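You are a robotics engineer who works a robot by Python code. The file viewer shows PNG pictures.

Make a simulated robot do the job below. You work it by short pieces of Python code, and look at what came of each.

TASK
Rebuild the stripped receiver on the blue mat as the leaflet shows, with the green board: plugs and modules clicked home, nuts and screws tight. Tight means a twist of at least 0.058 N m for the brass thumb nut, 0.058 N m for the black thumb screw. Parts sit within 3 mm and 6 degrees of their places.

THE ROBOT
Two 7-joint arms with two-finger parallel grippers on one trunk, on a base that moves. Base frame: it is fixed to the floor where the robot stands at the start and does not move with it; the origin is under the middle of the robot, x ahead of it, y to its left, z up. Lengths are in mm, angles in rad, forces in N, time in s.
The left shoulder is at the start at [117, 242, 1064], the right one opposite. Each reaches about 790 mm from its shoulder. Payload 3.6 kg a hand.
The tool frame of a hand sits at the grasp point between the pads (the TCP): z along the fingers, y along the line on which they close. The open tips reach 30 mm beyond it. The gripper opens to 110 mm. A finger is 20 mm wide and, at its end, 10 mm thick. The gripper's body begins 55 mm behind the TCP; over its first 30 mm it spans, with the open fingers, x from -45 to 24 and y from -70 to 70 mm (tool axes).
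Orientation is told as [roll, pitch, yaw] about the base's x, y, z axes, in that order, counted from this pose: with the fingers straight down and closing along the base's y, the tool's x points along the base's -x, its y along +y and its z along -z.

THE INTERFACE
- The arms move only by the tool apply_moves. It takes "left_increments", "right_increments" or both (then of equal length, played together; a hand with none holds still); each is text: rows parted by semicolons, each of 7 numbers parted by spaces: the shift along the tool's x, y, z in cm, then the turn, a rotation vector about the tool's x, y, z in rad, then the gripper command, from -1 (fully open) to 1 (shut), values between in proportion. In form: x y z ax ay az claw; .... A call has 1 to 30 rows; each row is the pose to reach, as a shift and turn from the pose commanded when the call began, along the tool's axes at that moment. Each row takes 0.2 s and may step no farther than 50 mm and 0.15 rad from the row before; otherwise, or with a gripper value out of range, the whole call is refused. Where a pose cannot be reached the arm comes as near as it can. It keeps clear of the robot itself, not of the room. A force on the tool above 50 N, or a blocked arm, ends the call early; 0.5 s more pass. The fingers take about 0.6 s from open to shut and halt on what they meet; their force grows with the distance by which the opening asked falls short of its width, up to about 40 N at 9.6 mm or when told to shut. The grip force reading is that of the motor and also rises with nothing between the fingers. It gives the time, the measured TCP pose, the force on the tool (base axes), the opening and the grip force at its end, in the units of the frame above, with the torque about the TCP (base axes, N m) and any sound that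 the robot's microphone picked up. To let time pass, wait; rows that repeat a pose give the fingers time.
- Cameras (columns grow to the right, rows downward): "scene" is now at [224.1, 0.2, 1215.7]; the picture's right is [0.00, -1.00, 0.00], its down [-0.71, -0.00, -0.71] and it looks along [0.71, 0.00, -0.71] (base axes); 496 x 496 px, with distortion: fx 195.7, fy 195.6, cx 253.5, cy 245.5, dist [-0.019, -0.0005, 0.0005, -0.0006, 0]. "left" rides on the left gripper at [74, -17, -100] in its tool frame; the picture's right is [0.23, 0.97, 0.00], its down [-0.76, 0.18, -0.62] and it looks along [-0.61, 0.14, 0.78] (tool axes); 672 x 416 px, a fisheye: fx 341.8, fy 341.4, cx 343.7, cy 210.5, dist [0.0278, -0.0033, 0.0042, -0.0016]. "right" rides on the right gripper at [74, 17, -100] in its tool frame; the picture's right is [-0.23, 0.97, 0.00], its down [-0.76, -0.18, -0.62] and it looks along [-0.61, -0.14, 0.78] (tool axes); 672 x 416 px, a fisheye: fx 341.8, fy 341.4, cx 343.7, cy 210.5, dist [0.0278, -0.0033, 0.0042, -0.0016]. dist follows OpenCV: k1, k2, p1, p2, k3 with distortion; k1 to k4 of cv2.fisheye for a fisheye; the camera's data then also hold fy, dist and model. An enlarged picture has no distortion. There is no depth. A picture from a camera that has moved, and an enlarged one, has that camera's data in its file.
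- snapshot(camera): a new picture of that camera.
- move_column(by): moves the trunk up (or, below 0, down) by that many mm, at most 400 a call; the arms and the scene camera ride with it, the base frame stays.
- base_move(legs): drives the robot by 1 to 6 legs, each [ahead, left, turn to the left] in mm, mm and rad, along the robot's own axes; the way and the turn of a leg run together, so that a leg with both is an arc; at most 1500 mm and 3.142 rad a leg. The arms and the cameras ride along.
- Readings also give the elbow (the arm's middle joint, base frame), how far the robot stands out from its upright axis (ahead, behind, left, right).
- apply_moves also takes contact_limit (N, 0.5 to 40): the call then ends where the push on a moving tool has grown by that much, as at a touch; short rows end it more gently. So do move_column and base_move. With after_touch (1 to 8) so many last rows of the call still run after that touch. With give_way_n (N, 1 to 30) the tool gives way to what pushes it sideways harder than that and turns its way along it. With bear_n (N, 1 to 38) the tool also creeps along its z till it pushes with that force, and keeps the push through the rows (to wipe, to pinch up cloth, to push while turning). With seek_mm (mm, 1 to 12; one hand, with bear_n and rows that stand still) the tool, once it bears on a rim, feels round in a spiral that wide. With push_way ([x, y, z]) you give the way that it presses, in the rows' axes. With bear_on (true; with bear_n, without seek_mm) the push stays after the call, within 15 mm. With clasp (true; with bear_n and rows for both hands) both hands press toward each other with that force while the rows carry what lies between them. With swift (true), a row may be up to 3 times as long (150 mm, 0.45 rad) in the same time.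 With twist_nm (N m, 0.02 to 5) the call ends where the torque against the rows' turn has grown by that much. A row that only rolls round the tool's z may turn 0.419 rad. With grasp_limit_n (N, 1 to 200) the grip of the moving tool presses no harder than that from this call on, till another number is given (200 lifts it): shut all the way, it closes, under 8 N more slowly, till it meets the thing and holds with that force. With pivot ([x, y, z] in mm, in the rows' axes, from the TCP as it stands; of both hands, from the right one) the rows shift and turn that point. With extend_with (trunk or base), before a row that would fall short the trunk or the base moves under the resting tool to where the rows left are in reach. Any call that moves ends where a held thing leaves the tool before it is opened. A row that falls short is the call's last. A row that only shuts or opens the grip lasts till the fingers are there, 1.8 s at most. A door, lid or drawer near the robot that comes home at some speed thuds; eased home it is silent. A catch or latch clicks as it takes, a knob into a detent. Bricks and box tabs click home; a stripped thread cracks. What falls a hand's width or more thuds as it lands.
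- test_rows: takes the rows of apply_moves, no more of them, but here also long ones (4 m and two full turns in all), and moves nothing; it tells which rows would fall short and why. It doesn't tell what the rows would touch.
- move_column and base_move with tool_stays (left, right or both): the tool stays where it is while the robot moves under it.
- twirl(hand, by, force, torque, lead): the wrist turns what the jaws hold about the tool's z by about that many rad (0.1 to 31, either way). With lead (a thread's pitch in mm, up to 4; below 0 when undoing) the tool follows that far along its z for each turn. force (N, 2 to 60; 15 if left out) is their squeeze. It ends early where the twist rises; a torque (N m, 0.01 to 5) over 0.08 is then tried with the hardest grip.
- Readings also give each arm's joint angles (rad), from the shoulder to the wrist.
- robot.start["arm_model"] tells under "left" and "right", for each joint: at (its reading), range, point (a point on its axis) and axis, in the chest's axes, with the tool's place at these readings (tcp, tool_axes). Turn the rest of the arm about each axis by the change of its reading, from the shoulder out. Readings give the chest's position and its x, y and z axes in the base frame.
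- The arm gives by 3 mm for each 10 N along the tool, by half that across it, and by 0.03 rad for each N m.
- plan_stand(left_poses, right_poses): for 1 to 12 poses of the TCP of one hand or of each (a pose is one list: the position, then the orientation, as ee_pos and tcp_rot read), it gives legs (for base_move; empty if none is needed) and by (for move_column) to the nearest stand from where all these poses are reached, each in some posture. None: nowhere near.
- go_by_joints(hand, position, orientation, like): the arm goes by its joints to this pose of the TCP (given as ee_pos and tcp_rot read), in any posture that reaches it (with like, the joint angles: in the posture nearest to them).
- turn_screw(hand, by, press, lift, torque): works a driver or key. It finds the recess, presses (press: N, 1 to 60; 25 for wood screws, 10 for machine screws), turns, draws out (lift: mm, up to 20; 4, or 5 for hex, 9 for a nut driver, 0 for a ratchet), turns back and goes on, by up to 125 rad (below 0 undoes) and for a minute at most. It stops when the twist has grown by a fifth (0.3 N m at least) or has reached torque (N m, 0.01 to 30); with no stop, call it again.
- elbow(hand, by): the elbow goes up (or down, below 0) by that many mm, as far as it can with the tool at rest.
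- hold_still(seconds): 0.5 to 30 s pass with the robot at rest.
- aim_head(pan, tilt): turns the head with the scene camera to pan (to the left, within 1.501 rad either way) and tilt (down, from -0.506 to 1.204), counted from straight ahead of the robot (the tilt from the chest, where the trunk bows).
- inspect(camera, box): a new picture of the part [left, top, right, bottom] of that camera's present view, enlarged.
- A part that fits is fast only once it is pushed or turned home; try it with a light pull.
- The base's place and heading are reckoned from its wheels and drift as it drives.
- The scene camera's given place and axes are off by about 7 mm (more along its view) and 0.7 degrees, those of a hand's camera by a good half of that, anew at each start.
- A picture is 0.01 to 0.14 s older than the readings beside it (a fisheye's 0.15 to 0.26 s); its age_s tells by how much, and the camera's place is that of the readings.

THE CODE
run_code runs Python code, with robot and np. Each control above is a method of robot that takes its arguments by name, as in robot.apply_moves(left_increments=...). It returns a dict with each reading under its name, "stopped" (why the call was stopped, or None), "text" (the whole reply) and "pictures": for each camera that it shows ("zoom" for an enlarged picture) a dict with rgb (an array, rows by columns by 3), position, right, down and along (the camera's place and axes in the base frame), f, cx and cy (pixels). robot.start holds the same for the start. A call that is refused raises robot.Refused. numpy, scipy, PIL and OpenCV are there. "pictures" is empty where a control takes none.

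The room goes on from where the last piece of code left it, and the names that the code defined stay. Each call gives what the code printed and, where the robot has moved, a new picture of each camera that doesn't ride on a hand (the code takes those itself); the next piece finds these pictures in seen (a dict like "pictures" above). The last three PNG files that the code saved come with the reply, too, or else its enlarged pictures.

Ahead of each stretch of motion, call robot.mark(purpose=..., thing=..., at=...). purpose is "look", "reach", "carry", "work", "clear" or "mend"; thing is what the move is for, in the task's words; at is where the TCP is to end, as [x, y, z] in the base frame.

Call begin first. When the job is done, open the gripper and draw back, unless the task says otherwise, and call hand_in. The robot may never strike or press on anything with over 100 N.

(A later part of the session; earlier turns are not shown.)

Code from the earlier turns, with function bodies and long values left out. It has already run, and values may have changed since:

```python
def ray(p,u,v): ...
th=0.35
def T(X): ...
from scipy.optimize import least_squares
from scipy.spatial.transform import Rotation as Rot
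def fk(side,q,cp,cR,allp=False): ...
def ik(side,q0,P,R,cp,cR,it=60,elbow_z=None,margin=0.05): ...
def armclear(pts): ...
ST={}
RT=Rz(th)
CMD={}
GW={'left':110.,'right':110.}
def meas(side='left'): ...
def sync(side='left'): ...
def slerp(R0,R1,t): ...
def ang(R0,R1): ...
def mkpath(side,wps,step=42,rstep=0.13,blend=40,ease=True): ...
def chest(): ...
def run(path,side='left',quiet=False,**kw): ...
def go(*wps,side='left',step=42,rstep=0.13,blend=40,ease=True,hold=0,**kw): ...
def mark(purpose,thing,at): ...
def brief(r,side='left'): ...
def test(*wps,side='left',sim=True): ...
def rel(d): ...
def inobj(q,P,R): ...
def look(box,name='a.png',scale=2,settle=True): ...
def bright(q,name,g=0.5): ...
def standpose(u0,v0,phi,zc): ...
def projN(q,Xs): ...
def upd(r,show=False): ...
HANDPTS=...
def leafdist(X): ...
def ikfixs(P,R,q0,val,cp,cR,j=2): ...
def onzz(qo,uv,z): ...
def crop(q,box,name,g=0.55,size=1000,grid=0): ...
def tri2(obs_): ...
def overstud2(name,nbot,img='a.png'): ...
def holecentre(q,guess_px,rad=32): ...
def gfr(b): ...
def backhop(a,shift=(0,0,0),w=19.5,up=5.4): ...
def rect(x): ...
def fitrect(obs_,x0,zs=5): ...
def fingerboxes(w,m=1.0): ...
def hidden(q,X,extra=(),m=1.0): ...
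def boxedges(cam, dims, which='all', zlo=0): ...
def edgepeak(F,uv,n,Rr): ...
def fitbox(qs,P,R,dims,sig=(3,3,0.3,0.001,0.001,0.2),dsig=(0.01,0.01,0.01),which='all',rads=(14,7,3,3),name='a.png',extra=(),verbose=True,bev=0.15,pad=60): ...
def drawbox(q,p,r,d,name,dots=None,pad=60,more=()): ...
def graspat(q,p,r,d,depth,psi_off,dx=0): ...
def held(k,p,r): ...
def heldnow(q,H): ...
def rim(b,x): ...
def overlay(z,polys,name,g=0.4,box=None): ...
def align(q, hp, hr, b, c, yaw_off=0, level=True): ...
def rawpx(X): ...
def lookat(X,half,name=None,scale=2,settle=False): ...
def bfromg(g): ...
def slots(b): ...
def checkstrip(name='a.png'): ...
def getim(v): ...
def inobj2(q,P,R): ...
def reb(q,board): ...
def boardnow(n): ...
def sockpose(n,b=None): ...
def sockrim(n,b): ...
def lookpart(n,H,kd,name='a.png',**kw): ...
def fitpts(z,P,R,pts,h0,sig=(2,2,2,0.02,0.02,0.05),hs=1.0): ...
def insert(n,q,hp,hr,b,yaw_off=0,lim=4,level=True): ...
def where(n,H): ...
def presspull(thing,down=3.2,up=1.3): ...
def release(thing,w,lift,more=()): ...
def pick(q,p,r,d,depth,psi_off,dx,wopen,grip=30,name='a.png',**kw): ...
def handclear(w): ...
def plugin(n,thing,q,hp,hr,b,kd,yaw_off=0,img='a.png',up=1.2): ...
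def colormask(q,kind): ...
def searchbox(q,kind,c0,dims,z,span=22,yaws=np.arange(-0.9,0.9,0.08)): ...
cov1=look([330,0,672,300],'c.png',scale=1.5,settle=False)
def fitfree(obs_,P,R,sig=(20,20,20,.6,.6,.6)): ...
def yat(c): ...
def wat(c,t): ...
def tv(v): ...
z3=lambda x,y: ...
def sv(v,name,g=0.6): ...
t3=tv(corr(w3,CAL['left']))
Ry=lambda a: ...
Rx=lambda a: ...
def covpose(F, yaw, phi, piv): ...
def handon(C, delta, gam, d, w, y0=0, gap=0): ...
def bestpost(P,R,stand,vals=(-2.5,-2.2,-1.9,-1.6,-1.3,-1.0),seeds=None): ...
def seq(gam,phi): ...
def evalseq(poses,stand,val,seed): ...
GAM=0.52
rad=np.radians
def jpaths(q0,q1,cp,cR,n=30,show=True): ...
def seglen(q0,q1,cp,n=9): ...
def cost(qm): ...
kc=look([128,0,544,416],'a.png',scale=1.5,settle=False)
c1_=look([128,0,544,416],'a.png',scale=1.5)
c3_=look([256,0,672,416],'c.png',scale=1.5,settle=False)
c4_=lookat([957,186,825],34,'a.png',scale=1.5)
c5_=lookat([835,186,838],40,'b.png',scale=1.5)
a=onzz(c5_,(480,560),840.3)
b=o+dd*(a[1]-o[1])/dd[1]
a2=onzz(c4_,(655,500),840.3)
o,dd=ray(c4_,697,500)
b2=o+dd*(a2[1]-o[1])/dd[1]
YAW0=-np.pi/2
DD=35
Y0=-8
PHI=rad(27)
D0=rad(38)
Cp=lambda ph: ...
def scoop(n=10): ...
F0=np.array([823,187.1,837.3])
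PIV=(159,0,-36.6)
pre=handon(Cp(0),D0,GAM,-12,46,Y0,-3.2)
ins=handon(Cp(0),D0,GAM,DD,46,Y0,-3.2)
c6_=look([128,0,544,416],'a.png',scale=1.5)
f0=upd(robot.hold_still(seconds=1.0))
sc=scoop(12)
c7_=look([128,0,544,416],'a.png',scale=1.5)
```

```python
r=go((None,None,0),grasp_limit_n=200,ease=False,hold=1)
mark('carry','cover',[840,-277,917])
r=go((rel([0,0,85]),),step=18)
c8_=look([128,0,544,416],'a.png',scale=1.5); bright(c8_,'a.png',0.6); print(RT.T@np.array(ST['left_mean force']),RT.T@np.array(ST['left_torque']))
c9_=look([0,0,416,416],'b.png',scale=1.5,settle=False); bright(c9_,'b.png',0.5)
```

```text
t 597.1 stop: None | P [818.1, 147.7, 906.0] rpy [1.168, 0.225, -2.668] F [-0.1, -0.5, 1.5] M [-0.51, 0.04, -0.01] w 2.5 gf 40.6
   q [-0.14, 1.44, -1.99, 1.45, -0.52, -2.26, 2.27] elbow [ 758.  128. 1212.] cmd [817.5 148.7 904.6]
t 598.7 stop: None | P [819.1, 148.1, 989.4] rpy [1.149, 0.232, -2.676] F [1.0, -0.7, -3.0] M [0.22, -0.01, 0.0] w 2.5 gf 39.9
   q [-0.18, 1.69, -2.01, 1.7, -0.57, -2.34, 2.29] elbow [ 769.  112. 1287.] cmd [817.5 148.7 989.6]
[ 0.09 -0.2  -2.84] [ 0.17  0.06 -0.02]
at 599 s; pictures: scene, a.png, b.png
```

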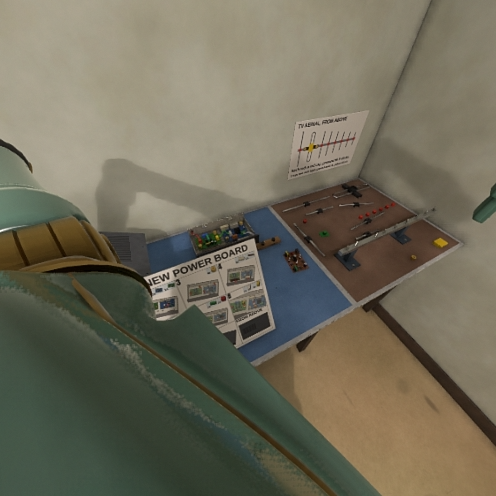

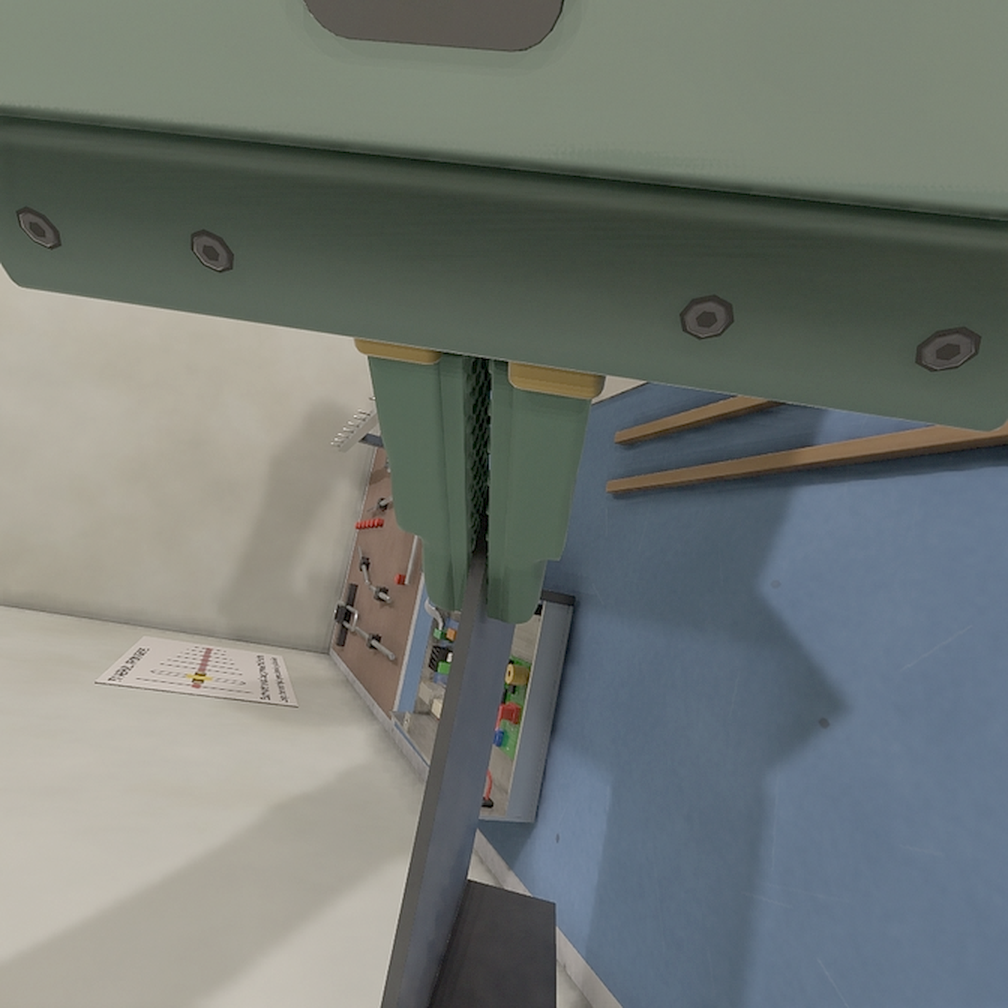

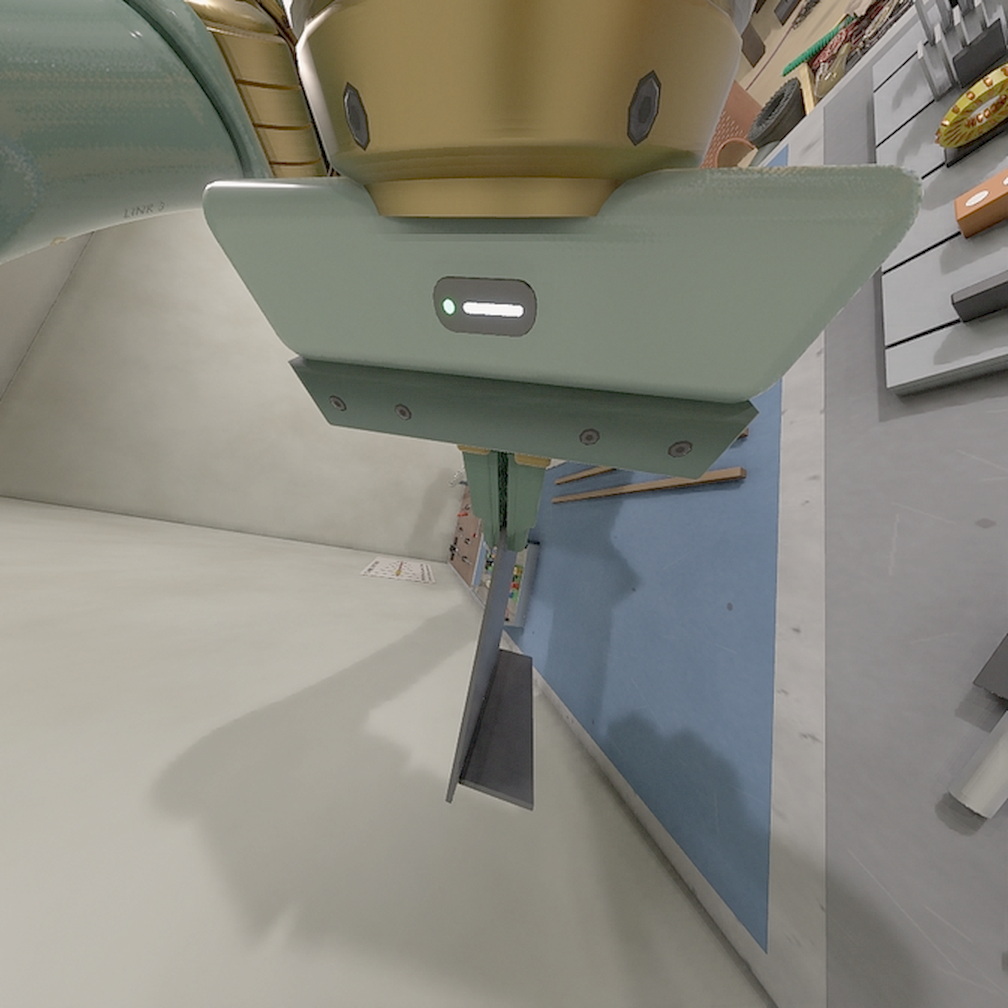

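```python
ma=crop(c3_,(830,860,980,1008),'a.png',g=0.45,size=900)
mb=crop(c9_,(420,620,570,820),'b.png',g=0.45,size=1000)
mc_=crop(c6_,(130,500,330,800),'c.png',g=0.5,size=1000)
```

```text
a.png origin (830, 860) scale 6.0
b.png origin (420, 620) scale 5.0
c.png origin (130, 500) scale 3.333
at 599 s; pictures: a.png, b.png, c.png
```

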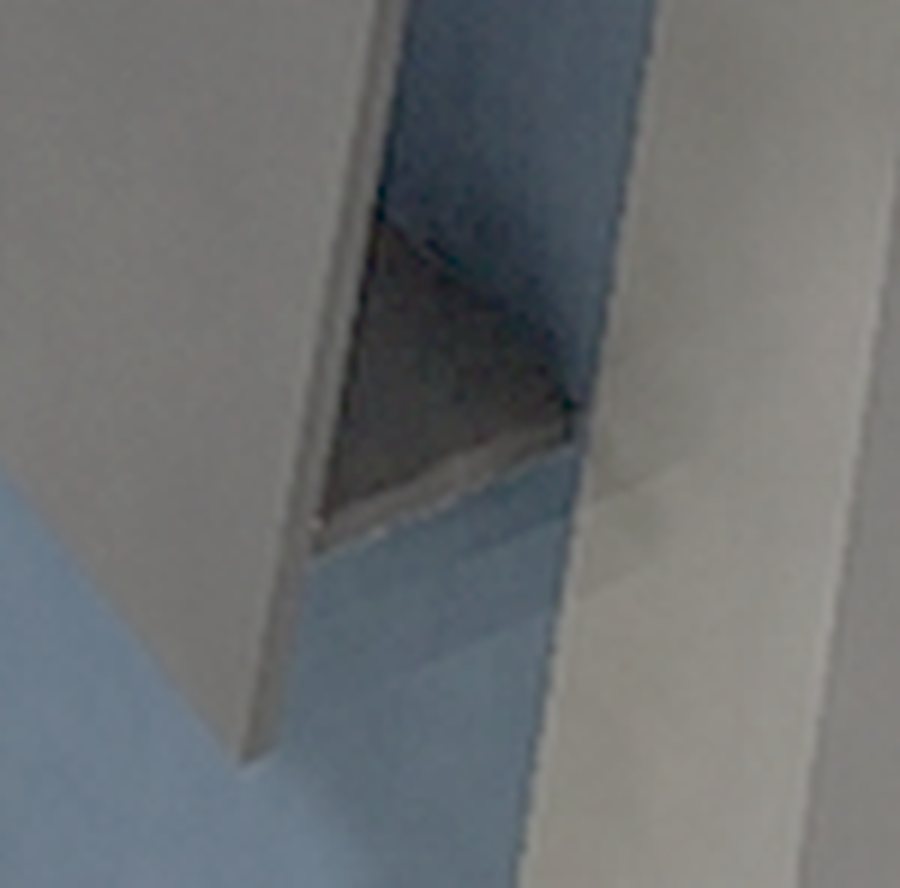

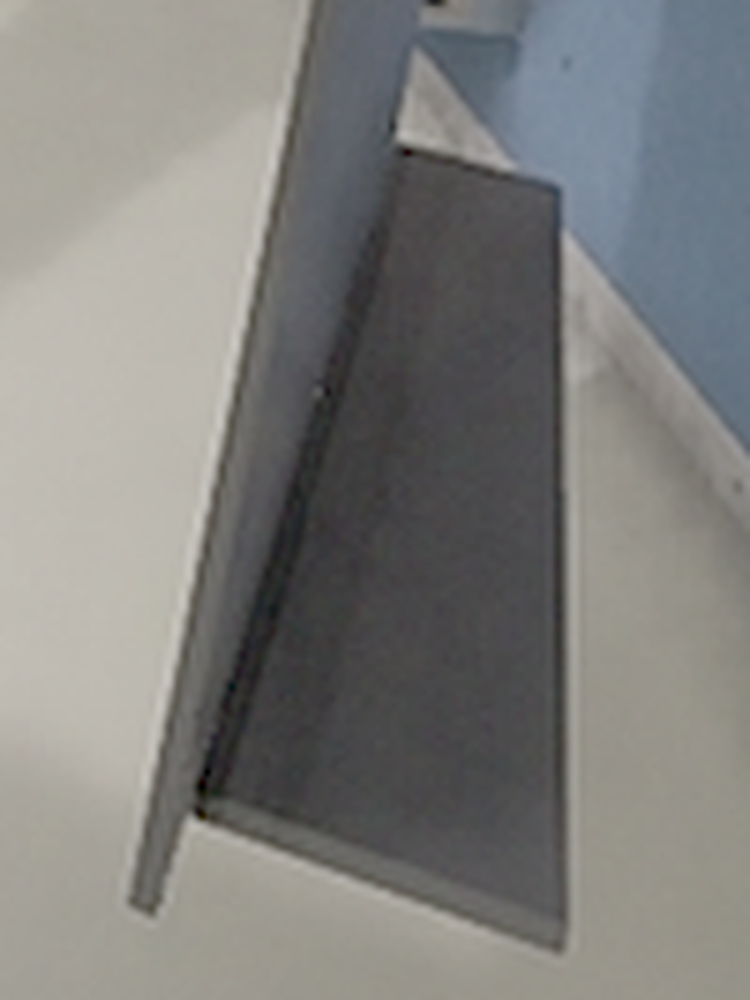

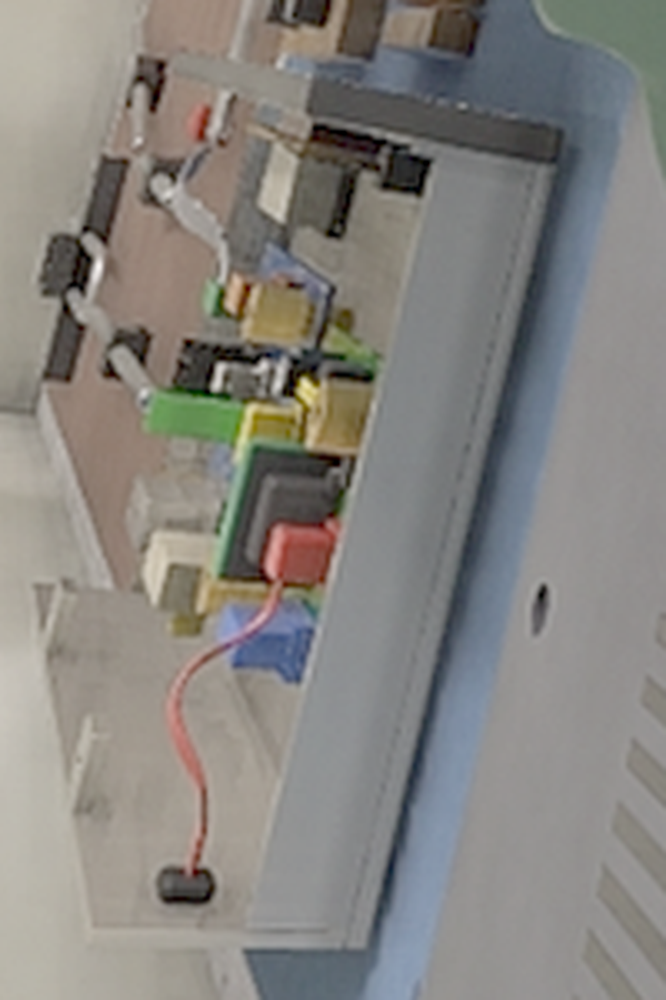

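```python
print('skirt bottom inner/outer',onzz(c3_,ma(575,408),800.7),onzz(c3_,ma(570,441),800.7),'sheet corner',onzz(c3_,ma(240,765),840.3),onzz(c3_,ma(272,750),837.3))
print('w3 back wall top ends',onzz(t3,(297,524),852),onzz(t3,(1008,83),852),'panel top front ends',onzz(t3,(412,955),852),onzz(t3,(1199,403),852))
c10=cov1
m10=crop(cov1,(560,700,800,880),'a.png',g=0.55,size=1000)
m11=crop(kc,(480,390,620,520),'b.png',g=0.55,size=1000)
ks=lookat(fk('left',np.array(ST['left_joint angles']),*chest())[0]+[130,-60,-55],100,'c.png',scale=1.5); bright(ks,'c.png',0.45)
```

```text
skirt bottom inner/outer [955.36 178.07 800.7 ] [957.44 178.09 800.7 ] sheet corner [958.35 186.7  840.3 ] [958.73 186.43 837.3 ]
w3 back wall top ends [1026.93 -139.38  852.  ] [1028.89 -397.94  852.  ] panel top front ends [ 871.34 -137.67  852.  ] [ 869.84 -400.1   852.  ]
a.png origin (560, 700) scale 4.167
b.png origin (480, 390) scale 7.143
at 599 s; pictures: a.png, b.png, c.png
```

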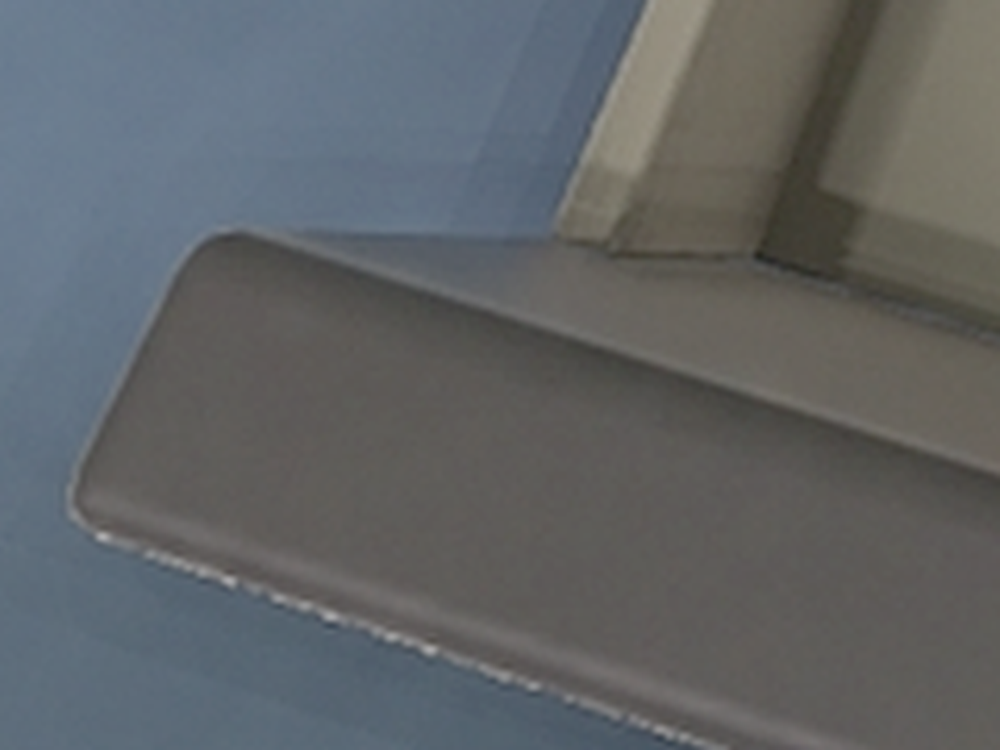

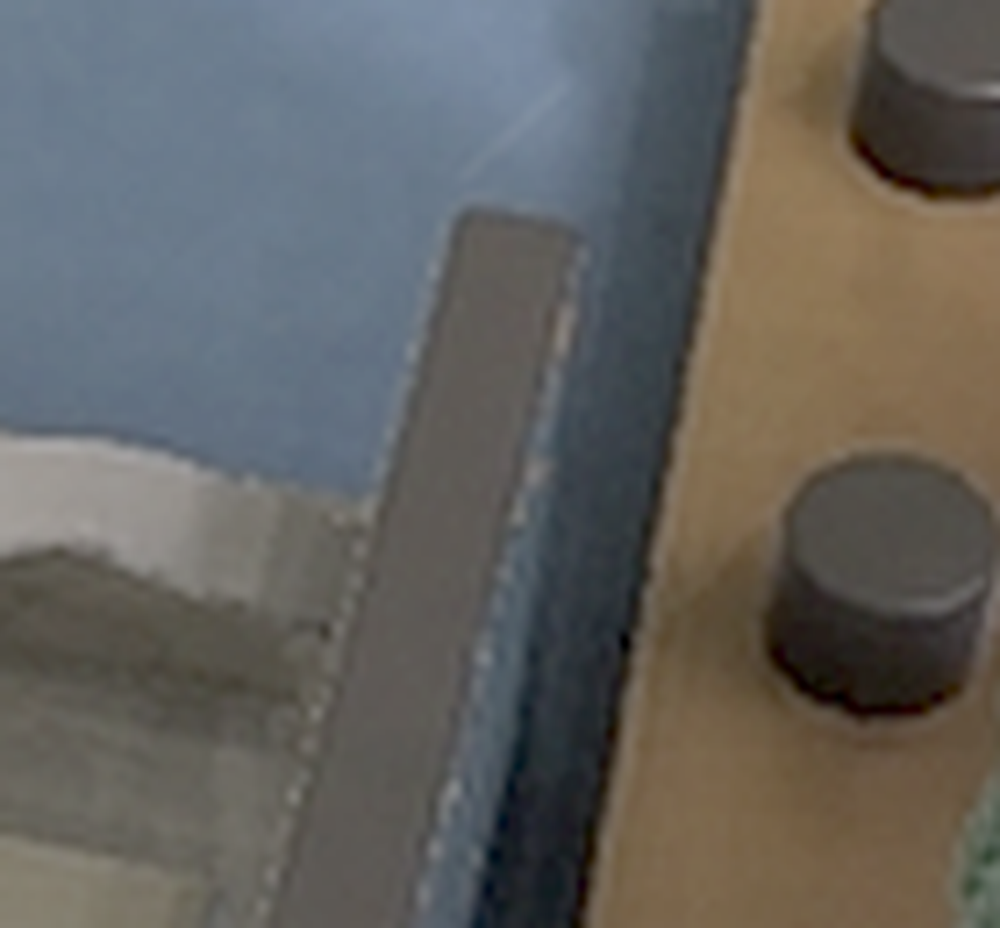

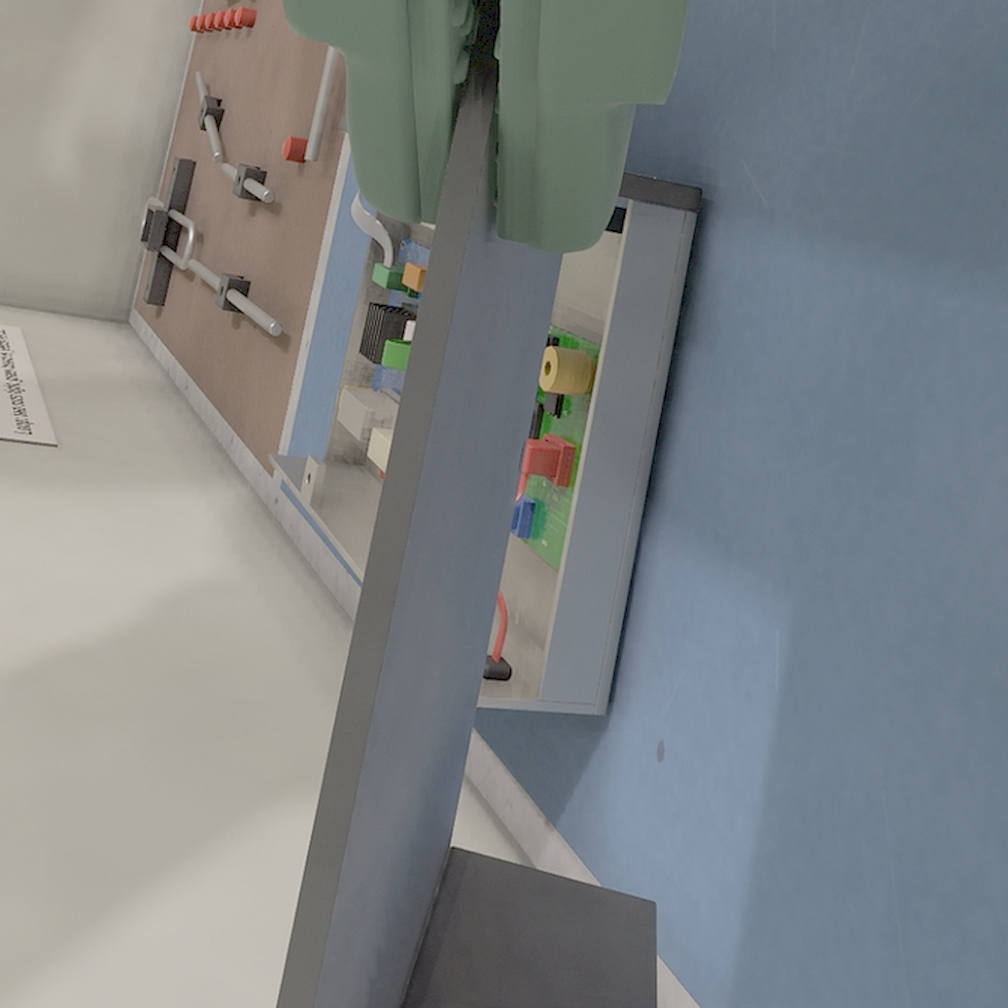

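```python
kA=look([280,0,400,120],'a.png',scale=1.5,settle=False); bright(kA,'a.png',0.45)
kB=look([290,40,360,110],'b.png',scale=1.5,settle=False); bright(kB,'b.png',0.45)
kC=look([240,0,440,60],'c.png',scale=1.5,settle=False); bright(kC,'c.png',0.45)
print(kA['img'].shape,kB['img'].shape,kC['img'].shape,c9_['f'],c8_['f'],ks['f'])
```

```text
(1008, 1008, 3) (1008, 1008, 3) (1008, 1008, 3) 235.04999999999998 624.9000000000001 1453.65
at 599 s; pictures: a.png, b.png, c.png
```

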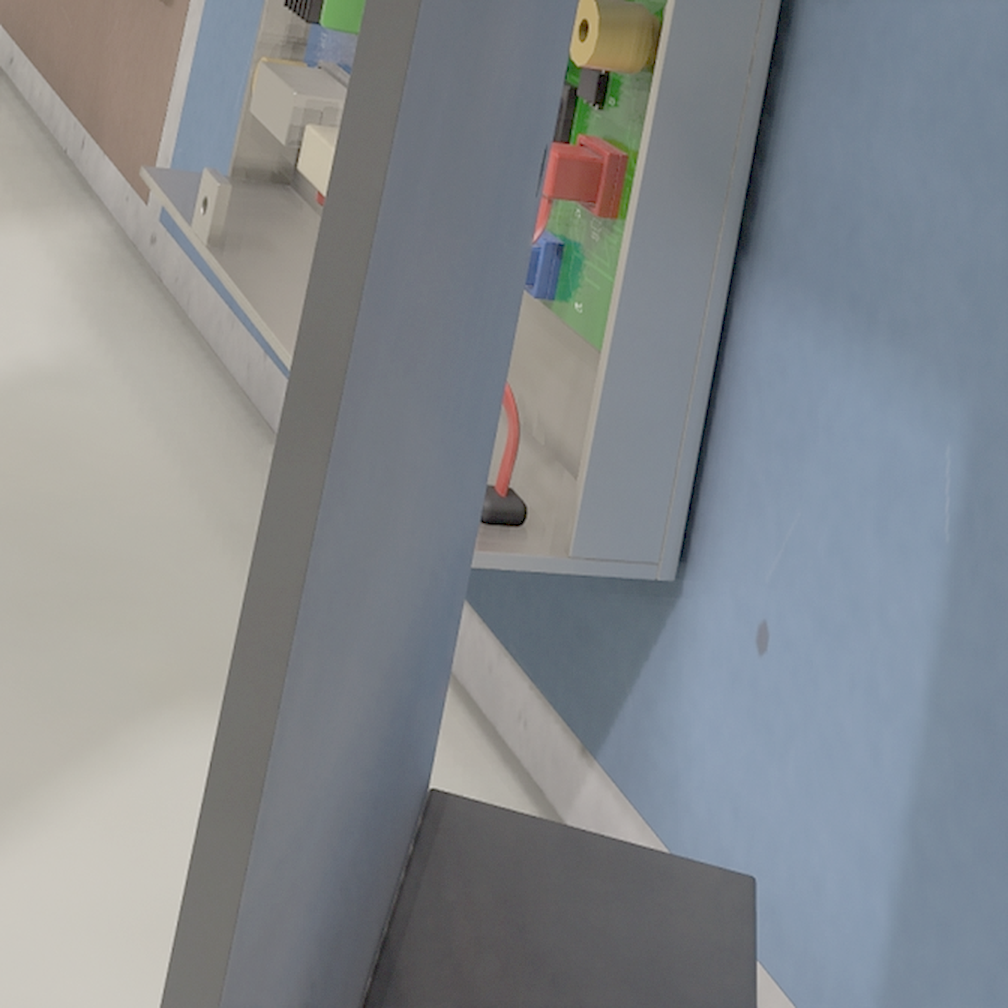

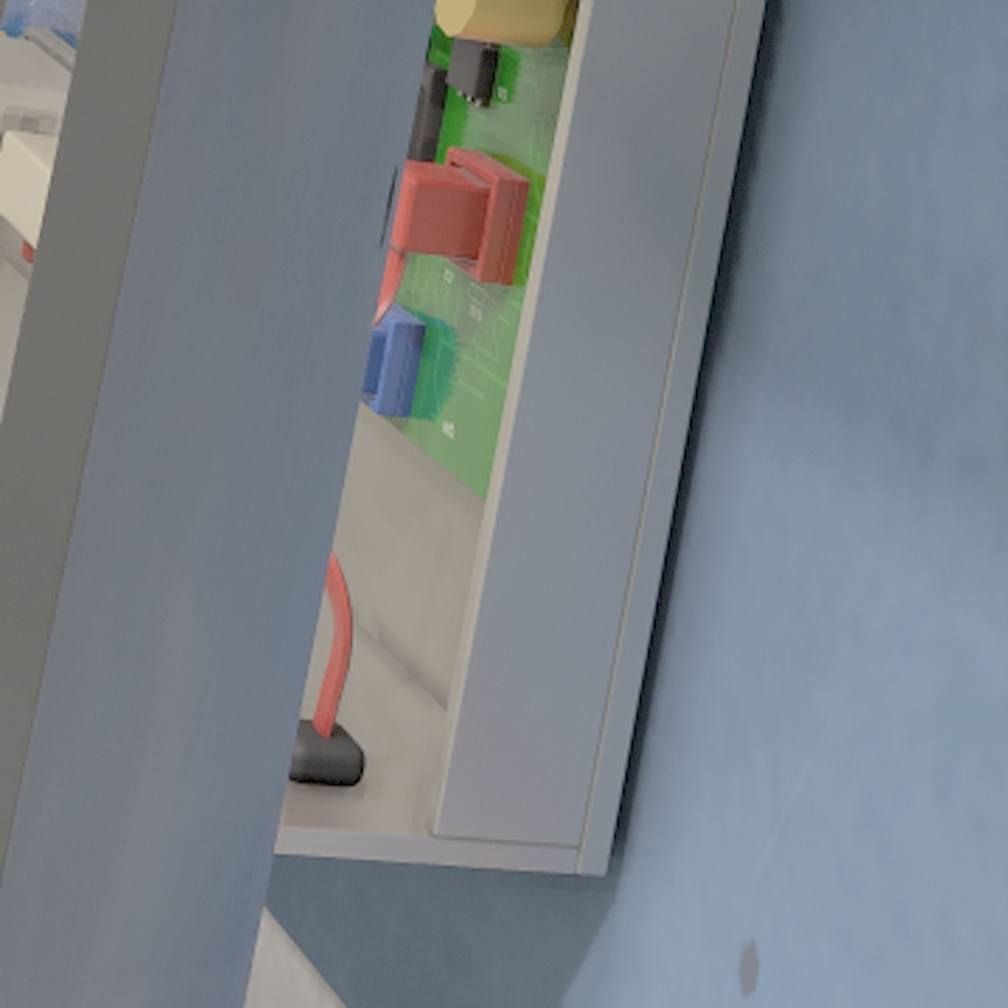

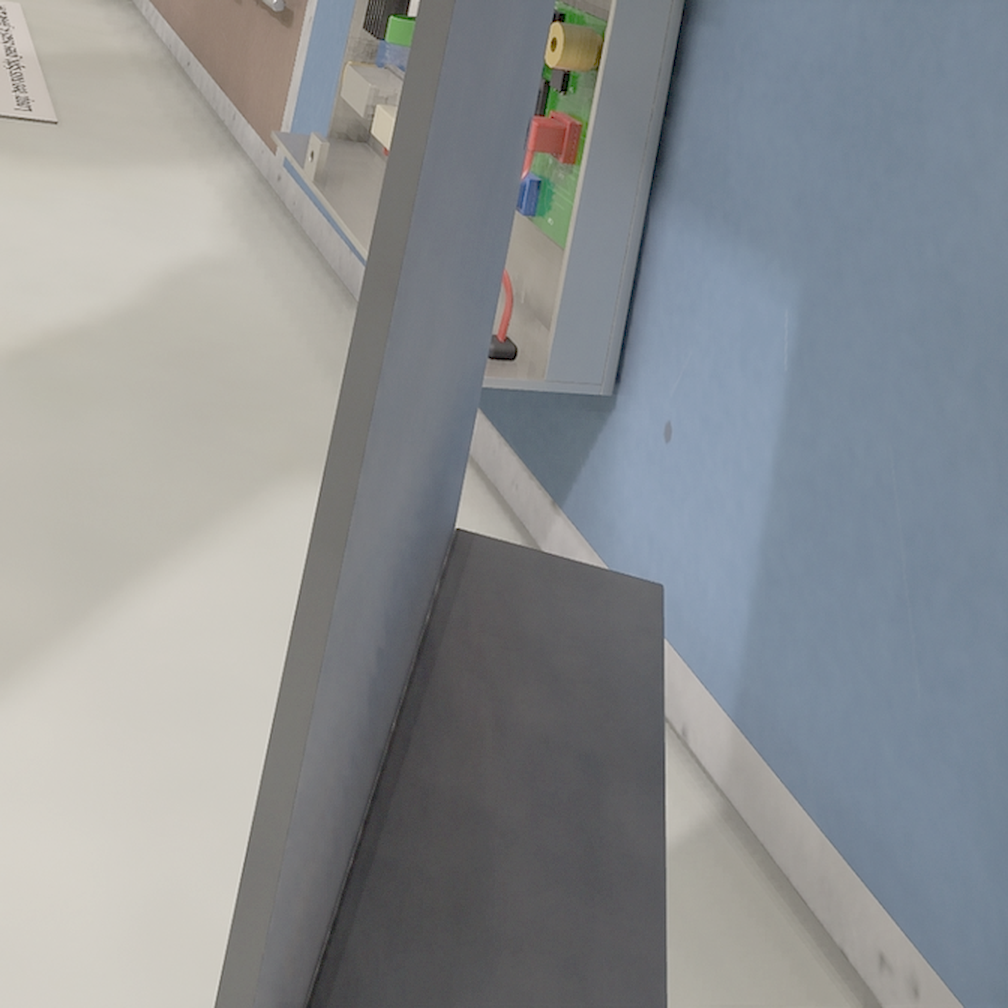

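```python
kD=look([215,0,465,10],'a.png',scale=1.5,settle=False); bright(kD,'a.png',0.45); print(kD['f'])
```

```text
1155.9
at 599 s; pictures: a.png
```

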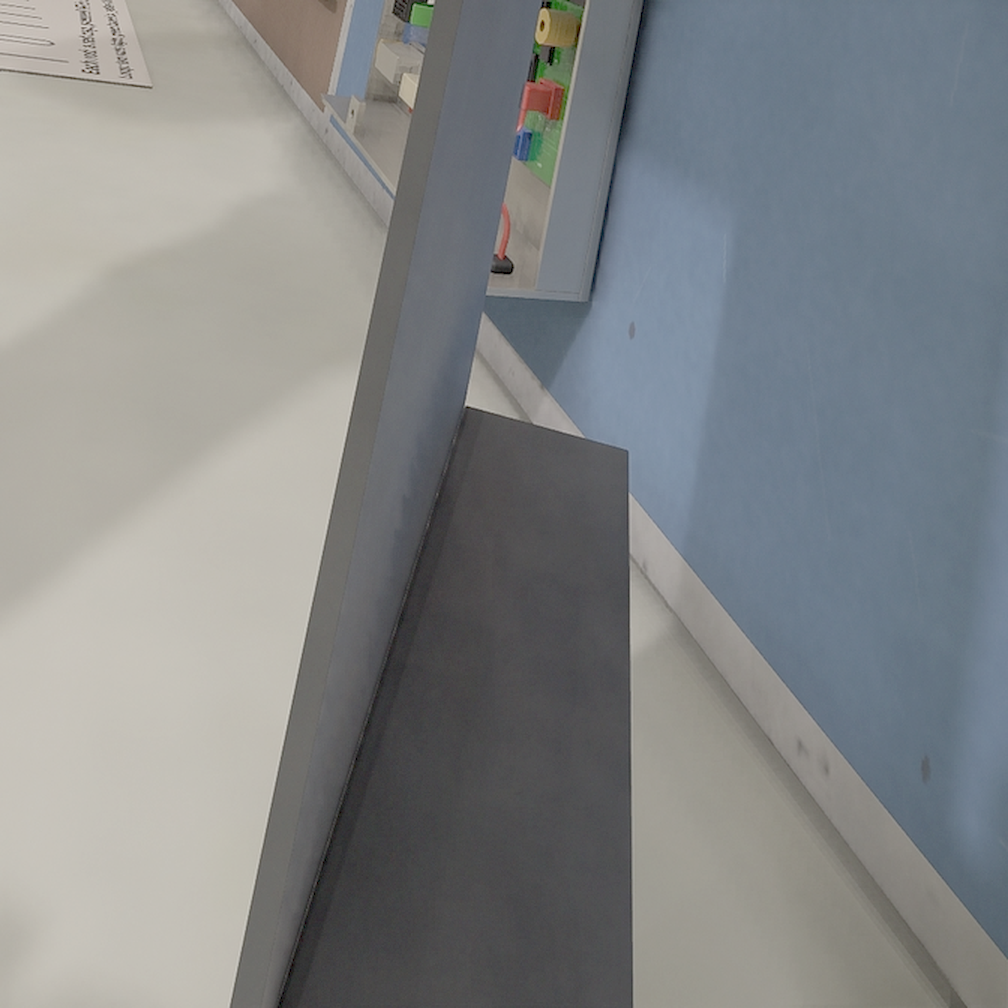

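```python
def toolv(q): return inobj(q,*q['pose'])
DIM0=np.array([158.8,36.6,8.6,3.05,2.1]); WI=131.7
def covpts(d):
    L,H,S,t,ts=d
    return dict(bt=(L,WI,0),bb=(L,WI,-H),fbi=(S,WI,-H),fbo=(S,WI+ts,-H),fti=(S,WI,0),ct=(0,WI+ts,t),cb=(0,WI+ts,0),
      Ft=((0,0,t),(0,100,t)),Fb=((0,0,0),(0,100,0)),Bb=((L,0,0),(L,100,0)),Sb=((S,WI,-H),(L,WI,-H)))
def fitcov(obs,H0,dim=DIM0,sd=(0.7,0.4,0.3,0.1,0.3),show=True):
    def f(x):
        P=H0[0]+x[:3]; R=Rot.from_rotvec(x[3:6]).as_matrix()@H0[1]; M=covpts(x[6:]); out=[]
        for v,nm,uv,sg in obs:
            X=np.array(M[nm],float); u=projN(v,P+X@R.T)
            if X.ndim==1: out+=list((u-uv)/sg)
            else: d=(u[1]-u[0])/np.linalg.norm(u[1]-u[0]); e=np.array(uv)-u[0]; out.append((d[0]*e[1]-d[1]*e[0])/sg)
        out+=list((x[6:]-dim)/np.array(sd)); out.append(((R.T@(np.array([0,0,12.])-P))[2]-x[9]/2)/0.5)
        return np.array(out)
    s=least_squares(f,np.r_[np.zeros(6),dim]); P=H0[0]+s.x[:3]; R=Rot.from_rotvec(s.x[3:6]).as_matrix()@H0[1]
    if show: print('res',s.fun.round(1).tolist()); print('dims',s.x[6:].round(2),'shift',s.x[:3].round(2),'rot(cover axes)',(H0[1].T@s.x[3:6]).round(4),'sd',np.sqrt(np.diag(np.linalg.inv(s.jac.T@s.jac)))[:6].round(3))
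    return (P,R),s.x[6:]
Cn=Cp(PHI); Hn=sc[-1]; HC0=(Hn[1].T@(Cn[0]-Hn[0]),Hn[1].T@Cn[1]); print(HC0[0])
vA,v9=toolv(kA),toolv(c9_)
obs=[(vA,'bt',(431,790),2.5),(vA,'bb',(755,878),2),(v9,'fbi',mb(566,922),0.7),(v9,'fbo',mb(563,953),0.7),(v9,'fti',mb(205,795),0.9),(v9,'ct',mb(129,905),0.7),(v9,'cb',mb(153,915),0.7),
 (vA,'Ft',(368,0),2),(vA,'Ft',(162,1005),2),(vA,'Fb',(418,0),2),(vA,'Fb',(223,1005),2),(vA,'Bb',(575,0),2),(toolv(kD),'Sb',(632,1005),1.5),(toolv(kD),'Ft',(231,1005),1.5)]
HC,DIM=fitcov(obs,HC0)
Pt,Rt=c8_['pose']; print('cover now',(Pt+Rt@HC[0]).round(1),Rot.from_matrix(Rt@HC[1]).as_euler('ZYX').round(4))
```

```text
[ 6.94 -1.2  -1.02]
res [-0.3, 0.2, -1.1, -0.3, 0.4, 1.0, -0.0, 0.2, -2.5, -1.0, -0.4, -0.5, 1.5, -0.1, -2.0, 0.4, 1.1, -0.1, 1.3, -0.2, 0.9, -0.3, 0.8, 1.0, -1.0, 0.6, 0.1]
dims [158.57  36.91   8.91   2.95   2.29] shift [-3.55 -0.32  2.94] rot(cover axes) [-0.    0.    0.01] sd [0.74 0.14 1.25 0.   0.01 0.  ]
cover now [820.5 148.5 986.9] [-1.56  0.47  0.01]
at 599 s; pictures: none, as the robot has not moved
```

```python
CPTS=np.array([(x,y,z) for x,z in ((0,3),(159,3),(159,-37),(9,-37)) for y in (-134,0,134)],float)
def covworld(P,R): return P+(HC[0]+CPTS@HC[1].T)@R.T
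def handfor(C): R=C[1]@HC[1].T; return C[0]-R@HC[0],R
def rep(traj,tag):
    mc=min(armclear(p) for _,_,p in traj); cw=np.array([covworld(P,R) for P,R,_ in traj]); hp=np.array([P+HANDPTS@R.T for P,R,_ in traj])
    print(tag,'arm %.0f hand %.0f cover-leaflet %.0f cover u %.0f..%.0f zmin %.0f'%(mc,min(leafdist(x) for h in hp for x in h),min(leafdist(x) for h in cw for x in h),cw[:,:,0].min(),cw[:,:,0].max(),cw[:,:,2].min()),'tilts',[round(float(np.arccos((R@HC[1])[2,2])),2) for P,R,_ in traj[::max(1,len(traj)//5)]],'elbow',traj[-1][2][3].round(0))
def jtraj(q0,q1,cp,cR,n=25): return [fk('left',q0+(q1-q0)*t,cp,cR,True)[:3] for t in np.linspace(0,1,n)]
def ctraj(q,start,wps,cp,cR,val=None):
    sv=CMD['left']; CMD['left']=start; p=mkpath('left',wps); CMD['left']=sv; out=[]; me=0; qs=[]
    for P,R,g in p:
        if val is None: q,e,_,pts=ik('left',q,P,R,cp,cR,it=15)
        else: q,e=ikfixs(P,R,q,val,cp,cR); e*=300; pts=fk('left',q,cp,cR,True)[2]
        out.append((P,R,pts)); me=max(me,e); qs.append(q)
    return out,np.array(qs),me
cpL,cRL=chest(); DV=-245; cpR=cpL+[0,DV,0]
F1=np.array([826,-279,852.]); Dp=lambda ph,dx=0,dz=0:covpose(F1+[dx,0,dz],-0.015,ph,(158.6,0,0))
HOV=handfor(Dp(PHI,0,62)); print(HOV[0])
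qn=np.array(ST['left_joint angles']); Pn,Rn=meas()
qh,e=ikfixs(*HOV,np.array([1.31,1.47,-2.1,2.15,1.61,-2.68,2.09]),-2.1,cpR,cRL); print(qh.round(2),e)
rep([fk('left',qn,cpL+[0,DV*t,0],cRL,True)[:3] for t in np.linspace(0,1,8)],'base first')
rep(jtraj(qn,qh,cpR,cRL),'joints after base')
S=(Pn+[0,DV,0],Rn)
for mid in ([880,-190,1000],[860,-190,1000]):
  for val in (None,-2.1):
    tr,qs,me=ctraj(qn,S,[(mid,slerp(Rn,HOV[1],0.5)),HOV],cpR,cRL,val); rep(tr,'cart %s %s'%(mid,val)); print('   ',round(me,1),qs[::3].round(2).tolist(),qs[-1].round(2))
```

```text
[ 843.9  -283.17  987.35]
[ 1.33  1.53 -2.1   2.2   1.54 -2.63  1.97] 2.221689682677038e-14
base first arm 90 hand 106 cover-leaflet 85 cover u 686..956 zmin 883 tilts [0.47, 0.47, 0.47, 0.47, 0.47, 0.47, 0.47, 0.47] elbow [ 769. -131. 1287.]
joints after base arm 82 hand 92 cover-leaflet 85 cover u 686..1107 zmin 876 tilts [0.47, 0.35, 0.28, 0.19, 0.27] elbow [ 782. -171. 1249.]
cart [880, -190, 1000] None arm 57 hand 92 cover-leaflet 90 cover u 692..1069 zmin 881 tilts [0.47, 0.47, 0.47, 0.47, 0.47, 0.47, 0.47] elbow [ 779. -163. 1242.]
    0.0 [[-0.17, 1.71, -1.98, 1.75, -0.56, -2.28, 2.26], [-0.13, 1.87, -1.76, 2.06, -0.4, -1.93, 2.01], [0.02, 1.92, -1.52, 2.26, 0.08, -1.78, 1.72], [0.27, 1.76, -1.33, 2.31, 0.81, -2.11, 1.63], [0.43, 1.53, -1.19, 2.2, 1.54, -2.67, 1.97]] [ 0.43  1.53 -1.19  2.2   1.54 -2.67  1.97]
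cart [880, -190, 1000] -2.1 arm 57 hand 92 cover-leaflet 90 cover u 692..1069 zmin 881 tilts [0.47, 0.47, 0.47, 0.47, 0.47, 0.47, 0.47] elbow [ 782. -171. 1249.]
    0.0 [[-0.03, 1.72, -2.1, 1.75, -0.61, -2.24, 2.22], [0.35, 1.92, -2.1, 2.06, -0.58, -1.72, 1.82], [0.82, 1.99, -2.1, 2.26, -0.09, -1.57, 1.34], [1.14, 1.78, -2.1, 2.31, 0.72, -2.12, 1.45], [1.33, 1.53, -2.1, 2.2, 1.54, -2.63, 1.97]] [ 1.33  1.53 -2.1   2.2   1.54 -2.63  1.97]
cart [860, -190, 1000] None arm 47 hand 92 cover-leaflet 89 cover u 690..1053 zmin 881 tilts [0.47, 0.47, 0.47, 0.47, 0.47, 0.47, 0.47] elbow [ 779. -164. 1242.]
    0.0 [[-0.17, 1.71, -1.98, 1.76, -0.56, -2.29, 2.26], [-0.12, 1.86, -1.78, 2.09, -0.38, -1.98, 2.0], [0.04, 1.9, -1.56, 2.3, 0.1, -1.86, 1.74], [0.3, 1.75, -1.37, 2.34, 0.83, -2.16, 1.66], [0.47, 1.53, -1.23, 2.2, 1.54, -2.67, 1.97]] [ 0.47  1.53 -1.23  2.2   1.54 -2.67  1.97]
cart [860, -190, 1000] -2.1 arm 47 hand 92 cover-leaflet 89 cover u 690..1053 zmin 881 tilts [0.47, 0.47, 0.47, 0.47, 0.47, 0.47, 0.47] elbow [ 782. -171. 1249.]
    0.0 [[-0.03, 1.72, -2.1, 1.76, -0.61, -2.24, 2.22], [0.32, 1.91, -2.1, 2.09, -0.55, -1.79, 1.84], [0.77, 1.97, -2.1, 2.3, -0.07, -1.67, 1.41], [1.13, 1.77, -2.1, 2.33, 0.75, -2.17, 1.5], [1.33, 1.53, -2.1, 2.2, 1.54, -2.63, 1.97]] [ 1.33  1.53 -2.1   2.2   1.54 -2.63  1.97]
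at 599 s; pictures: none, as the robot has not moved
```

```python
def carrypath(start,end,dphi=rad(19),bulge=(0,0,0),n=16):
    W0=start[0]-190*start[1][:,2]; W1=end[0]-190*end[1][:,2]
    e0=Rot.from_matrix(start[1]@HC[1]).as_euler('ZYX'); e1=Rot.from_matrix(end[1]@HC[1]).as_euler('ZYX'); out=[]
    for t in np.linspace(0,1,n+1)[1:]:
        s=0.5*t+0.5*t*t*(3-2*t); e=e0+(e1-e0)*s+[0,dphi*np.sin(np.pi*s),0]
        R=Rot.from_euler('ZYX',e).as_matrix()@HC[1].T; Wp=W0+(W1-W0)*s+np.array(bulge)*np.sin(np.pi*s)
        out.append((Wp+190*R[:,2],R,0))
    return out
def ptraj(q,p,cp,cR,val=None):
    out=[]; me=0; qs=[]
    for P,R,g in p:
        if val is None: q,e,_,pts=ik('left',q,P,R,cp,cR,it=25)
        else: q,e=ikfixs(P,R,q,val,cp,cR); e*=300; pts=fk('left',q,cp,cR,True)[2]
        out.append((P,R,pts)); me=max(me,e); qs.append(q)
    return out,np.array(qs),me
b0=T([*ST['robot x, y, heading'][:2],0]); hd=ST['robot x, y, heading'][2]-th
for up in (70,):
  cpU,cRU=standpose(b0[0],b0[1]+DV,hd,cpL[2]+up); print(cpU,cpL)
  S=(Pn+[0,DV,up],Rn); q0_=ik('left',qn,*S,cpU,cRU)[0]
  for endz,dphi,bul in ((75,19,(0,0,10)),(90,20,(0,0,15)),(75,24,(8,0,20))):
    E=handfor(Dp(PHI,0,endz)); p=carrypath(S,E,rad(dphi),bul,18)
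    tr,qs,me=ptraj(q0_,p,cpU,cRU); rep(tr,'end %d dphi %d'%(endz,dphi)); print('   ',round(me,1),qs[::4].round(2).tolist(),qs[-1].round(2),'max step',max(np.linalg.norm(a[0]-b[0]) for a,b in zip(p,p[1:])).round(),round(max(ang(a[1],b[1]) for a,b in zip(p,p[1:])),3))
    print('    tcp',[x[0].round(0).tolist() for x in p[::4]])
  pl=[handfor(Dp(PHI,0,0))]+[handon(Dp(rad(a)),rad(b),GAM,c,40) for a,b,c in ((20,15,30),(12,33,28),(6,45,10),(0,52,-5))]
  tr,qs,me=ptraj(qs[-1],[(P,R,0) for P,R in pl],cpU,cRU); print([round(armclear(t[2])) for t in tr],qs.round(2).tolist())
```

```text
[ 244.27 -318.5  1346.7 ] [ 248.19  -76.86 1276.7 ]
end 75 dphi 19 arm 73 hand 86 cover-leaflet 63 cover u 693..1034 zmin 852 tilts [0.51, 0.65, 0.77, 0.8, 0.69, 0.55] elbow [ 769. -170. 1266.]
    0.0 [[-0.19, 1.71, -1.96, 1.74, -0.6, -2.21, 2.21], [-0.21, 1.82, -1.7, 1.97, -0.54, -1.67, 1.79], [-0.1, 1.84, -1.44, 2.15, 0.01, -1.42, 1.4], [0.09, 1.66, -1.23, 2.15, 0.7, -1.79, 1.38], [0.22, 1.43, -1.1, 2.05, 1.22, -2.41, 1.75]] [ 0.24  1.38 -1.08  2.02  1.34 -2.54  1.87] max step 15.0 0.109
    tcp [[823.0, -103.0, 1055.0], [849.0, -135.0, 1022.0], [856.0, -178.0, 996.0], [854.0, -235.0, 990.0], [847.0, -277.0, 998.0]]
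end 90 dphi 20 arm 79 hand 81 cover-leaflet 62 cover u 693..1032 zmin 862 tilts [0.51, 0.66, 0.79, 0.81, 0.71, 0.55] elbow [ 771. -167. 1277.]
    0.0 [[-0.2, 1.71, -1.96, 1.74, -0.6, -2.21, 2.21], [-0.22, 1.84, -1.7, 1.99, -0.54, -1.66, 1.79], [-0.13, 1.88, -1.42, 2.18, 0.01, -1.4, 1.4], [0.07, 1.71, -1.2, 2.2, 0.72, -1.77, 1.37], [0.2, 1.46, -1.06, 2.09, 1.26, -2.43, 1.76]] [ 0.22  1.42 -1.04  2.07  1.39 -2.58  1.89] max step 15.0 0.109
    tcp [[823.0, -103.0, 1055.0], [849.0, -133.0, 1028.0], [855.0, -177.0, 1007.0], [853.0, -235.0, 1004.0], [846.0, -277.0, 1013.0]]
end 75 dphi 24 arm 78 hand 86 cover-leaflet 63 cover u 694..1031 zmin 845 tilts [0.52, 0.69, 0.85, 0.88, 0.75, 0.57] elbow [ 767. -166. 1263.]
    0.0 [[-0.2, 1.71, -1.96, 1.74, -0.61, -2.2, 2.2], [-0.24, 1.84, -1.68, 1.97, -0.55, -1.6, 1.75], [-0.16, 1.88, -1.39, 2.15, 0.02, -1.31, 1.33], [0.02, 1.69, -1.15, 2.16, 0.71, -1.71, 1.31], [0.15, 1.42, -1.02, 2.05, 1.21, -2.4, 1.73]] [ 0.17  1.38 -1.    2.02  1.33 -2.56  1.86] max step 16.0 0.113
    tcp [[824.0, -103.0, 1054.0], [852.0, -129.0, 1022.0], [856.0, -171.0, 997.0], [854.0, -233.0, 990.0], [847.0, -277.0, 998.0]]
[83, 96, 106, 110, 106] [[0.16, 1.18, -1.05, 1.76, 1.07, -2.37, 1.71], [0.18, 1.25, -1.05, 1.79, 1.09, -2.18, 1.54], [0.19, 1.25, -1.05, 1.75, 1.09, -1.98, 1.32], [0.21, 1.25, -1.03, 1.76, 1.15, -1.93, 1.22], [0.22, 1.22, -1.03, 1.75, 1.16, -1.95, 1.23]]
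at 599 s; pictures: none, as the robot has not moved
```

```python
up=100
cpU,cRU=standpose(b0[0],b0[1]+DV,hd,cpL[2]+up); S=(Pn+[0,DV,up],Rn); q0_=ik('left',qn,*S,cpU,cRU)[0]
rep([fk('left',q0_,cpU-[0,DV*t,0],cRU,True)[:3] for t in np.linspace(0,1,12)],'base')
p=carrypath(S,handfor(Dp(PHI,0,132)),rad(20),(3,0,12),18); tr,qs,me=ptraj(q0_,p,cpU,cRU); rep(tr,'turn'); print(me,qs[::4].round(2).tolist())
mark('carry','cover',[844,-283,925])
r=upd(robot.move_column(by=up)); sync(); brief(r)
if not r['stopped']:
    r=upd(robot.base_move(legs=[[float(DV*np.sin(hd)),float(DV*np.cos(hd)),0.0]])); sync(); GW['left']=0; brief(r)
print(T([*ST['robot x, y, heading'][:2],0]),ST['robot x, y, heading'][2]-th,chest()[0])
d1_=look([0,0,416,416],'a.png',scale=1.5); bright(d1_,'a.png',0.5)
d2_=look([280,0,400,120],'b.png',scale=1.5,settle=False); bright(d2_,'b.png',0.45)
```

```text
base arm 134 hand 107 cover-leaflet 57 cover u 687..956 zmin 983 tilts [0.47, 0.47, 0.47, 0.47, 0.47, 0.47] elbow [ 765.  118. 1391.]
turn arm 104 hand 80 cover-leaflet 65 cover u 693..1034 zmin 896 tilts [0.51, 0.66, 0.79, 0.81, 0.71, 0.55] elbow [ 770. -161. 1313.]
0.020401337765913147 [[-0.2, 1.72, -1.95, 1.75, -0.62, -2.18, 2.19], [-0.23, 1.85, -1.69, 1.99, -0.54, -1.64, 1.78], [-0.14, 1.89, -1.4, 2.18, 0.02, -1.38, 1.38], [0.05, 1.73, -1.17, 2.2, 0.73, -1.76, 1.35], [0.19, 1.48, -1.03, 2.11, 1.3, -2.45, 1.76]]
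t 601.0 stop: None | P [818.2, 149.4, 1089.4] rpy [1.154, 0.234, -2.672] F [0.5, -0.2, -3.4] M [0.2, 0.01, -0.01] w 2.5 gf 40.1
   q [-0.1, 1.74, -2.06, 1.74, -0.68, -2.21, 2.2] elbow [ 763.  132. 1401.] cmd [ 818.2  149.4 1089.4]
t 603.9 stop: None | P [820.5, -99.0, 1089.6] rpy [1.156, 0.235, -2.676] F [0.4, -0.0, -3.8] M [0.19, 0.04, -0.01] w 2.5 gf 40.3
   q [-0.1, 1.74, -2.06, 1.74, -0.68, -2.22, 2.2] elbow [ 763. -117. 1396.] cmd [ 820.5  -99.  1089.6]
[ 241.21 -294.89    0.  ] -1.2029999999999998 [ 242.92 -305.95 1372.3 ]
at 604 s; pictures: scene, a.png, b.png
```

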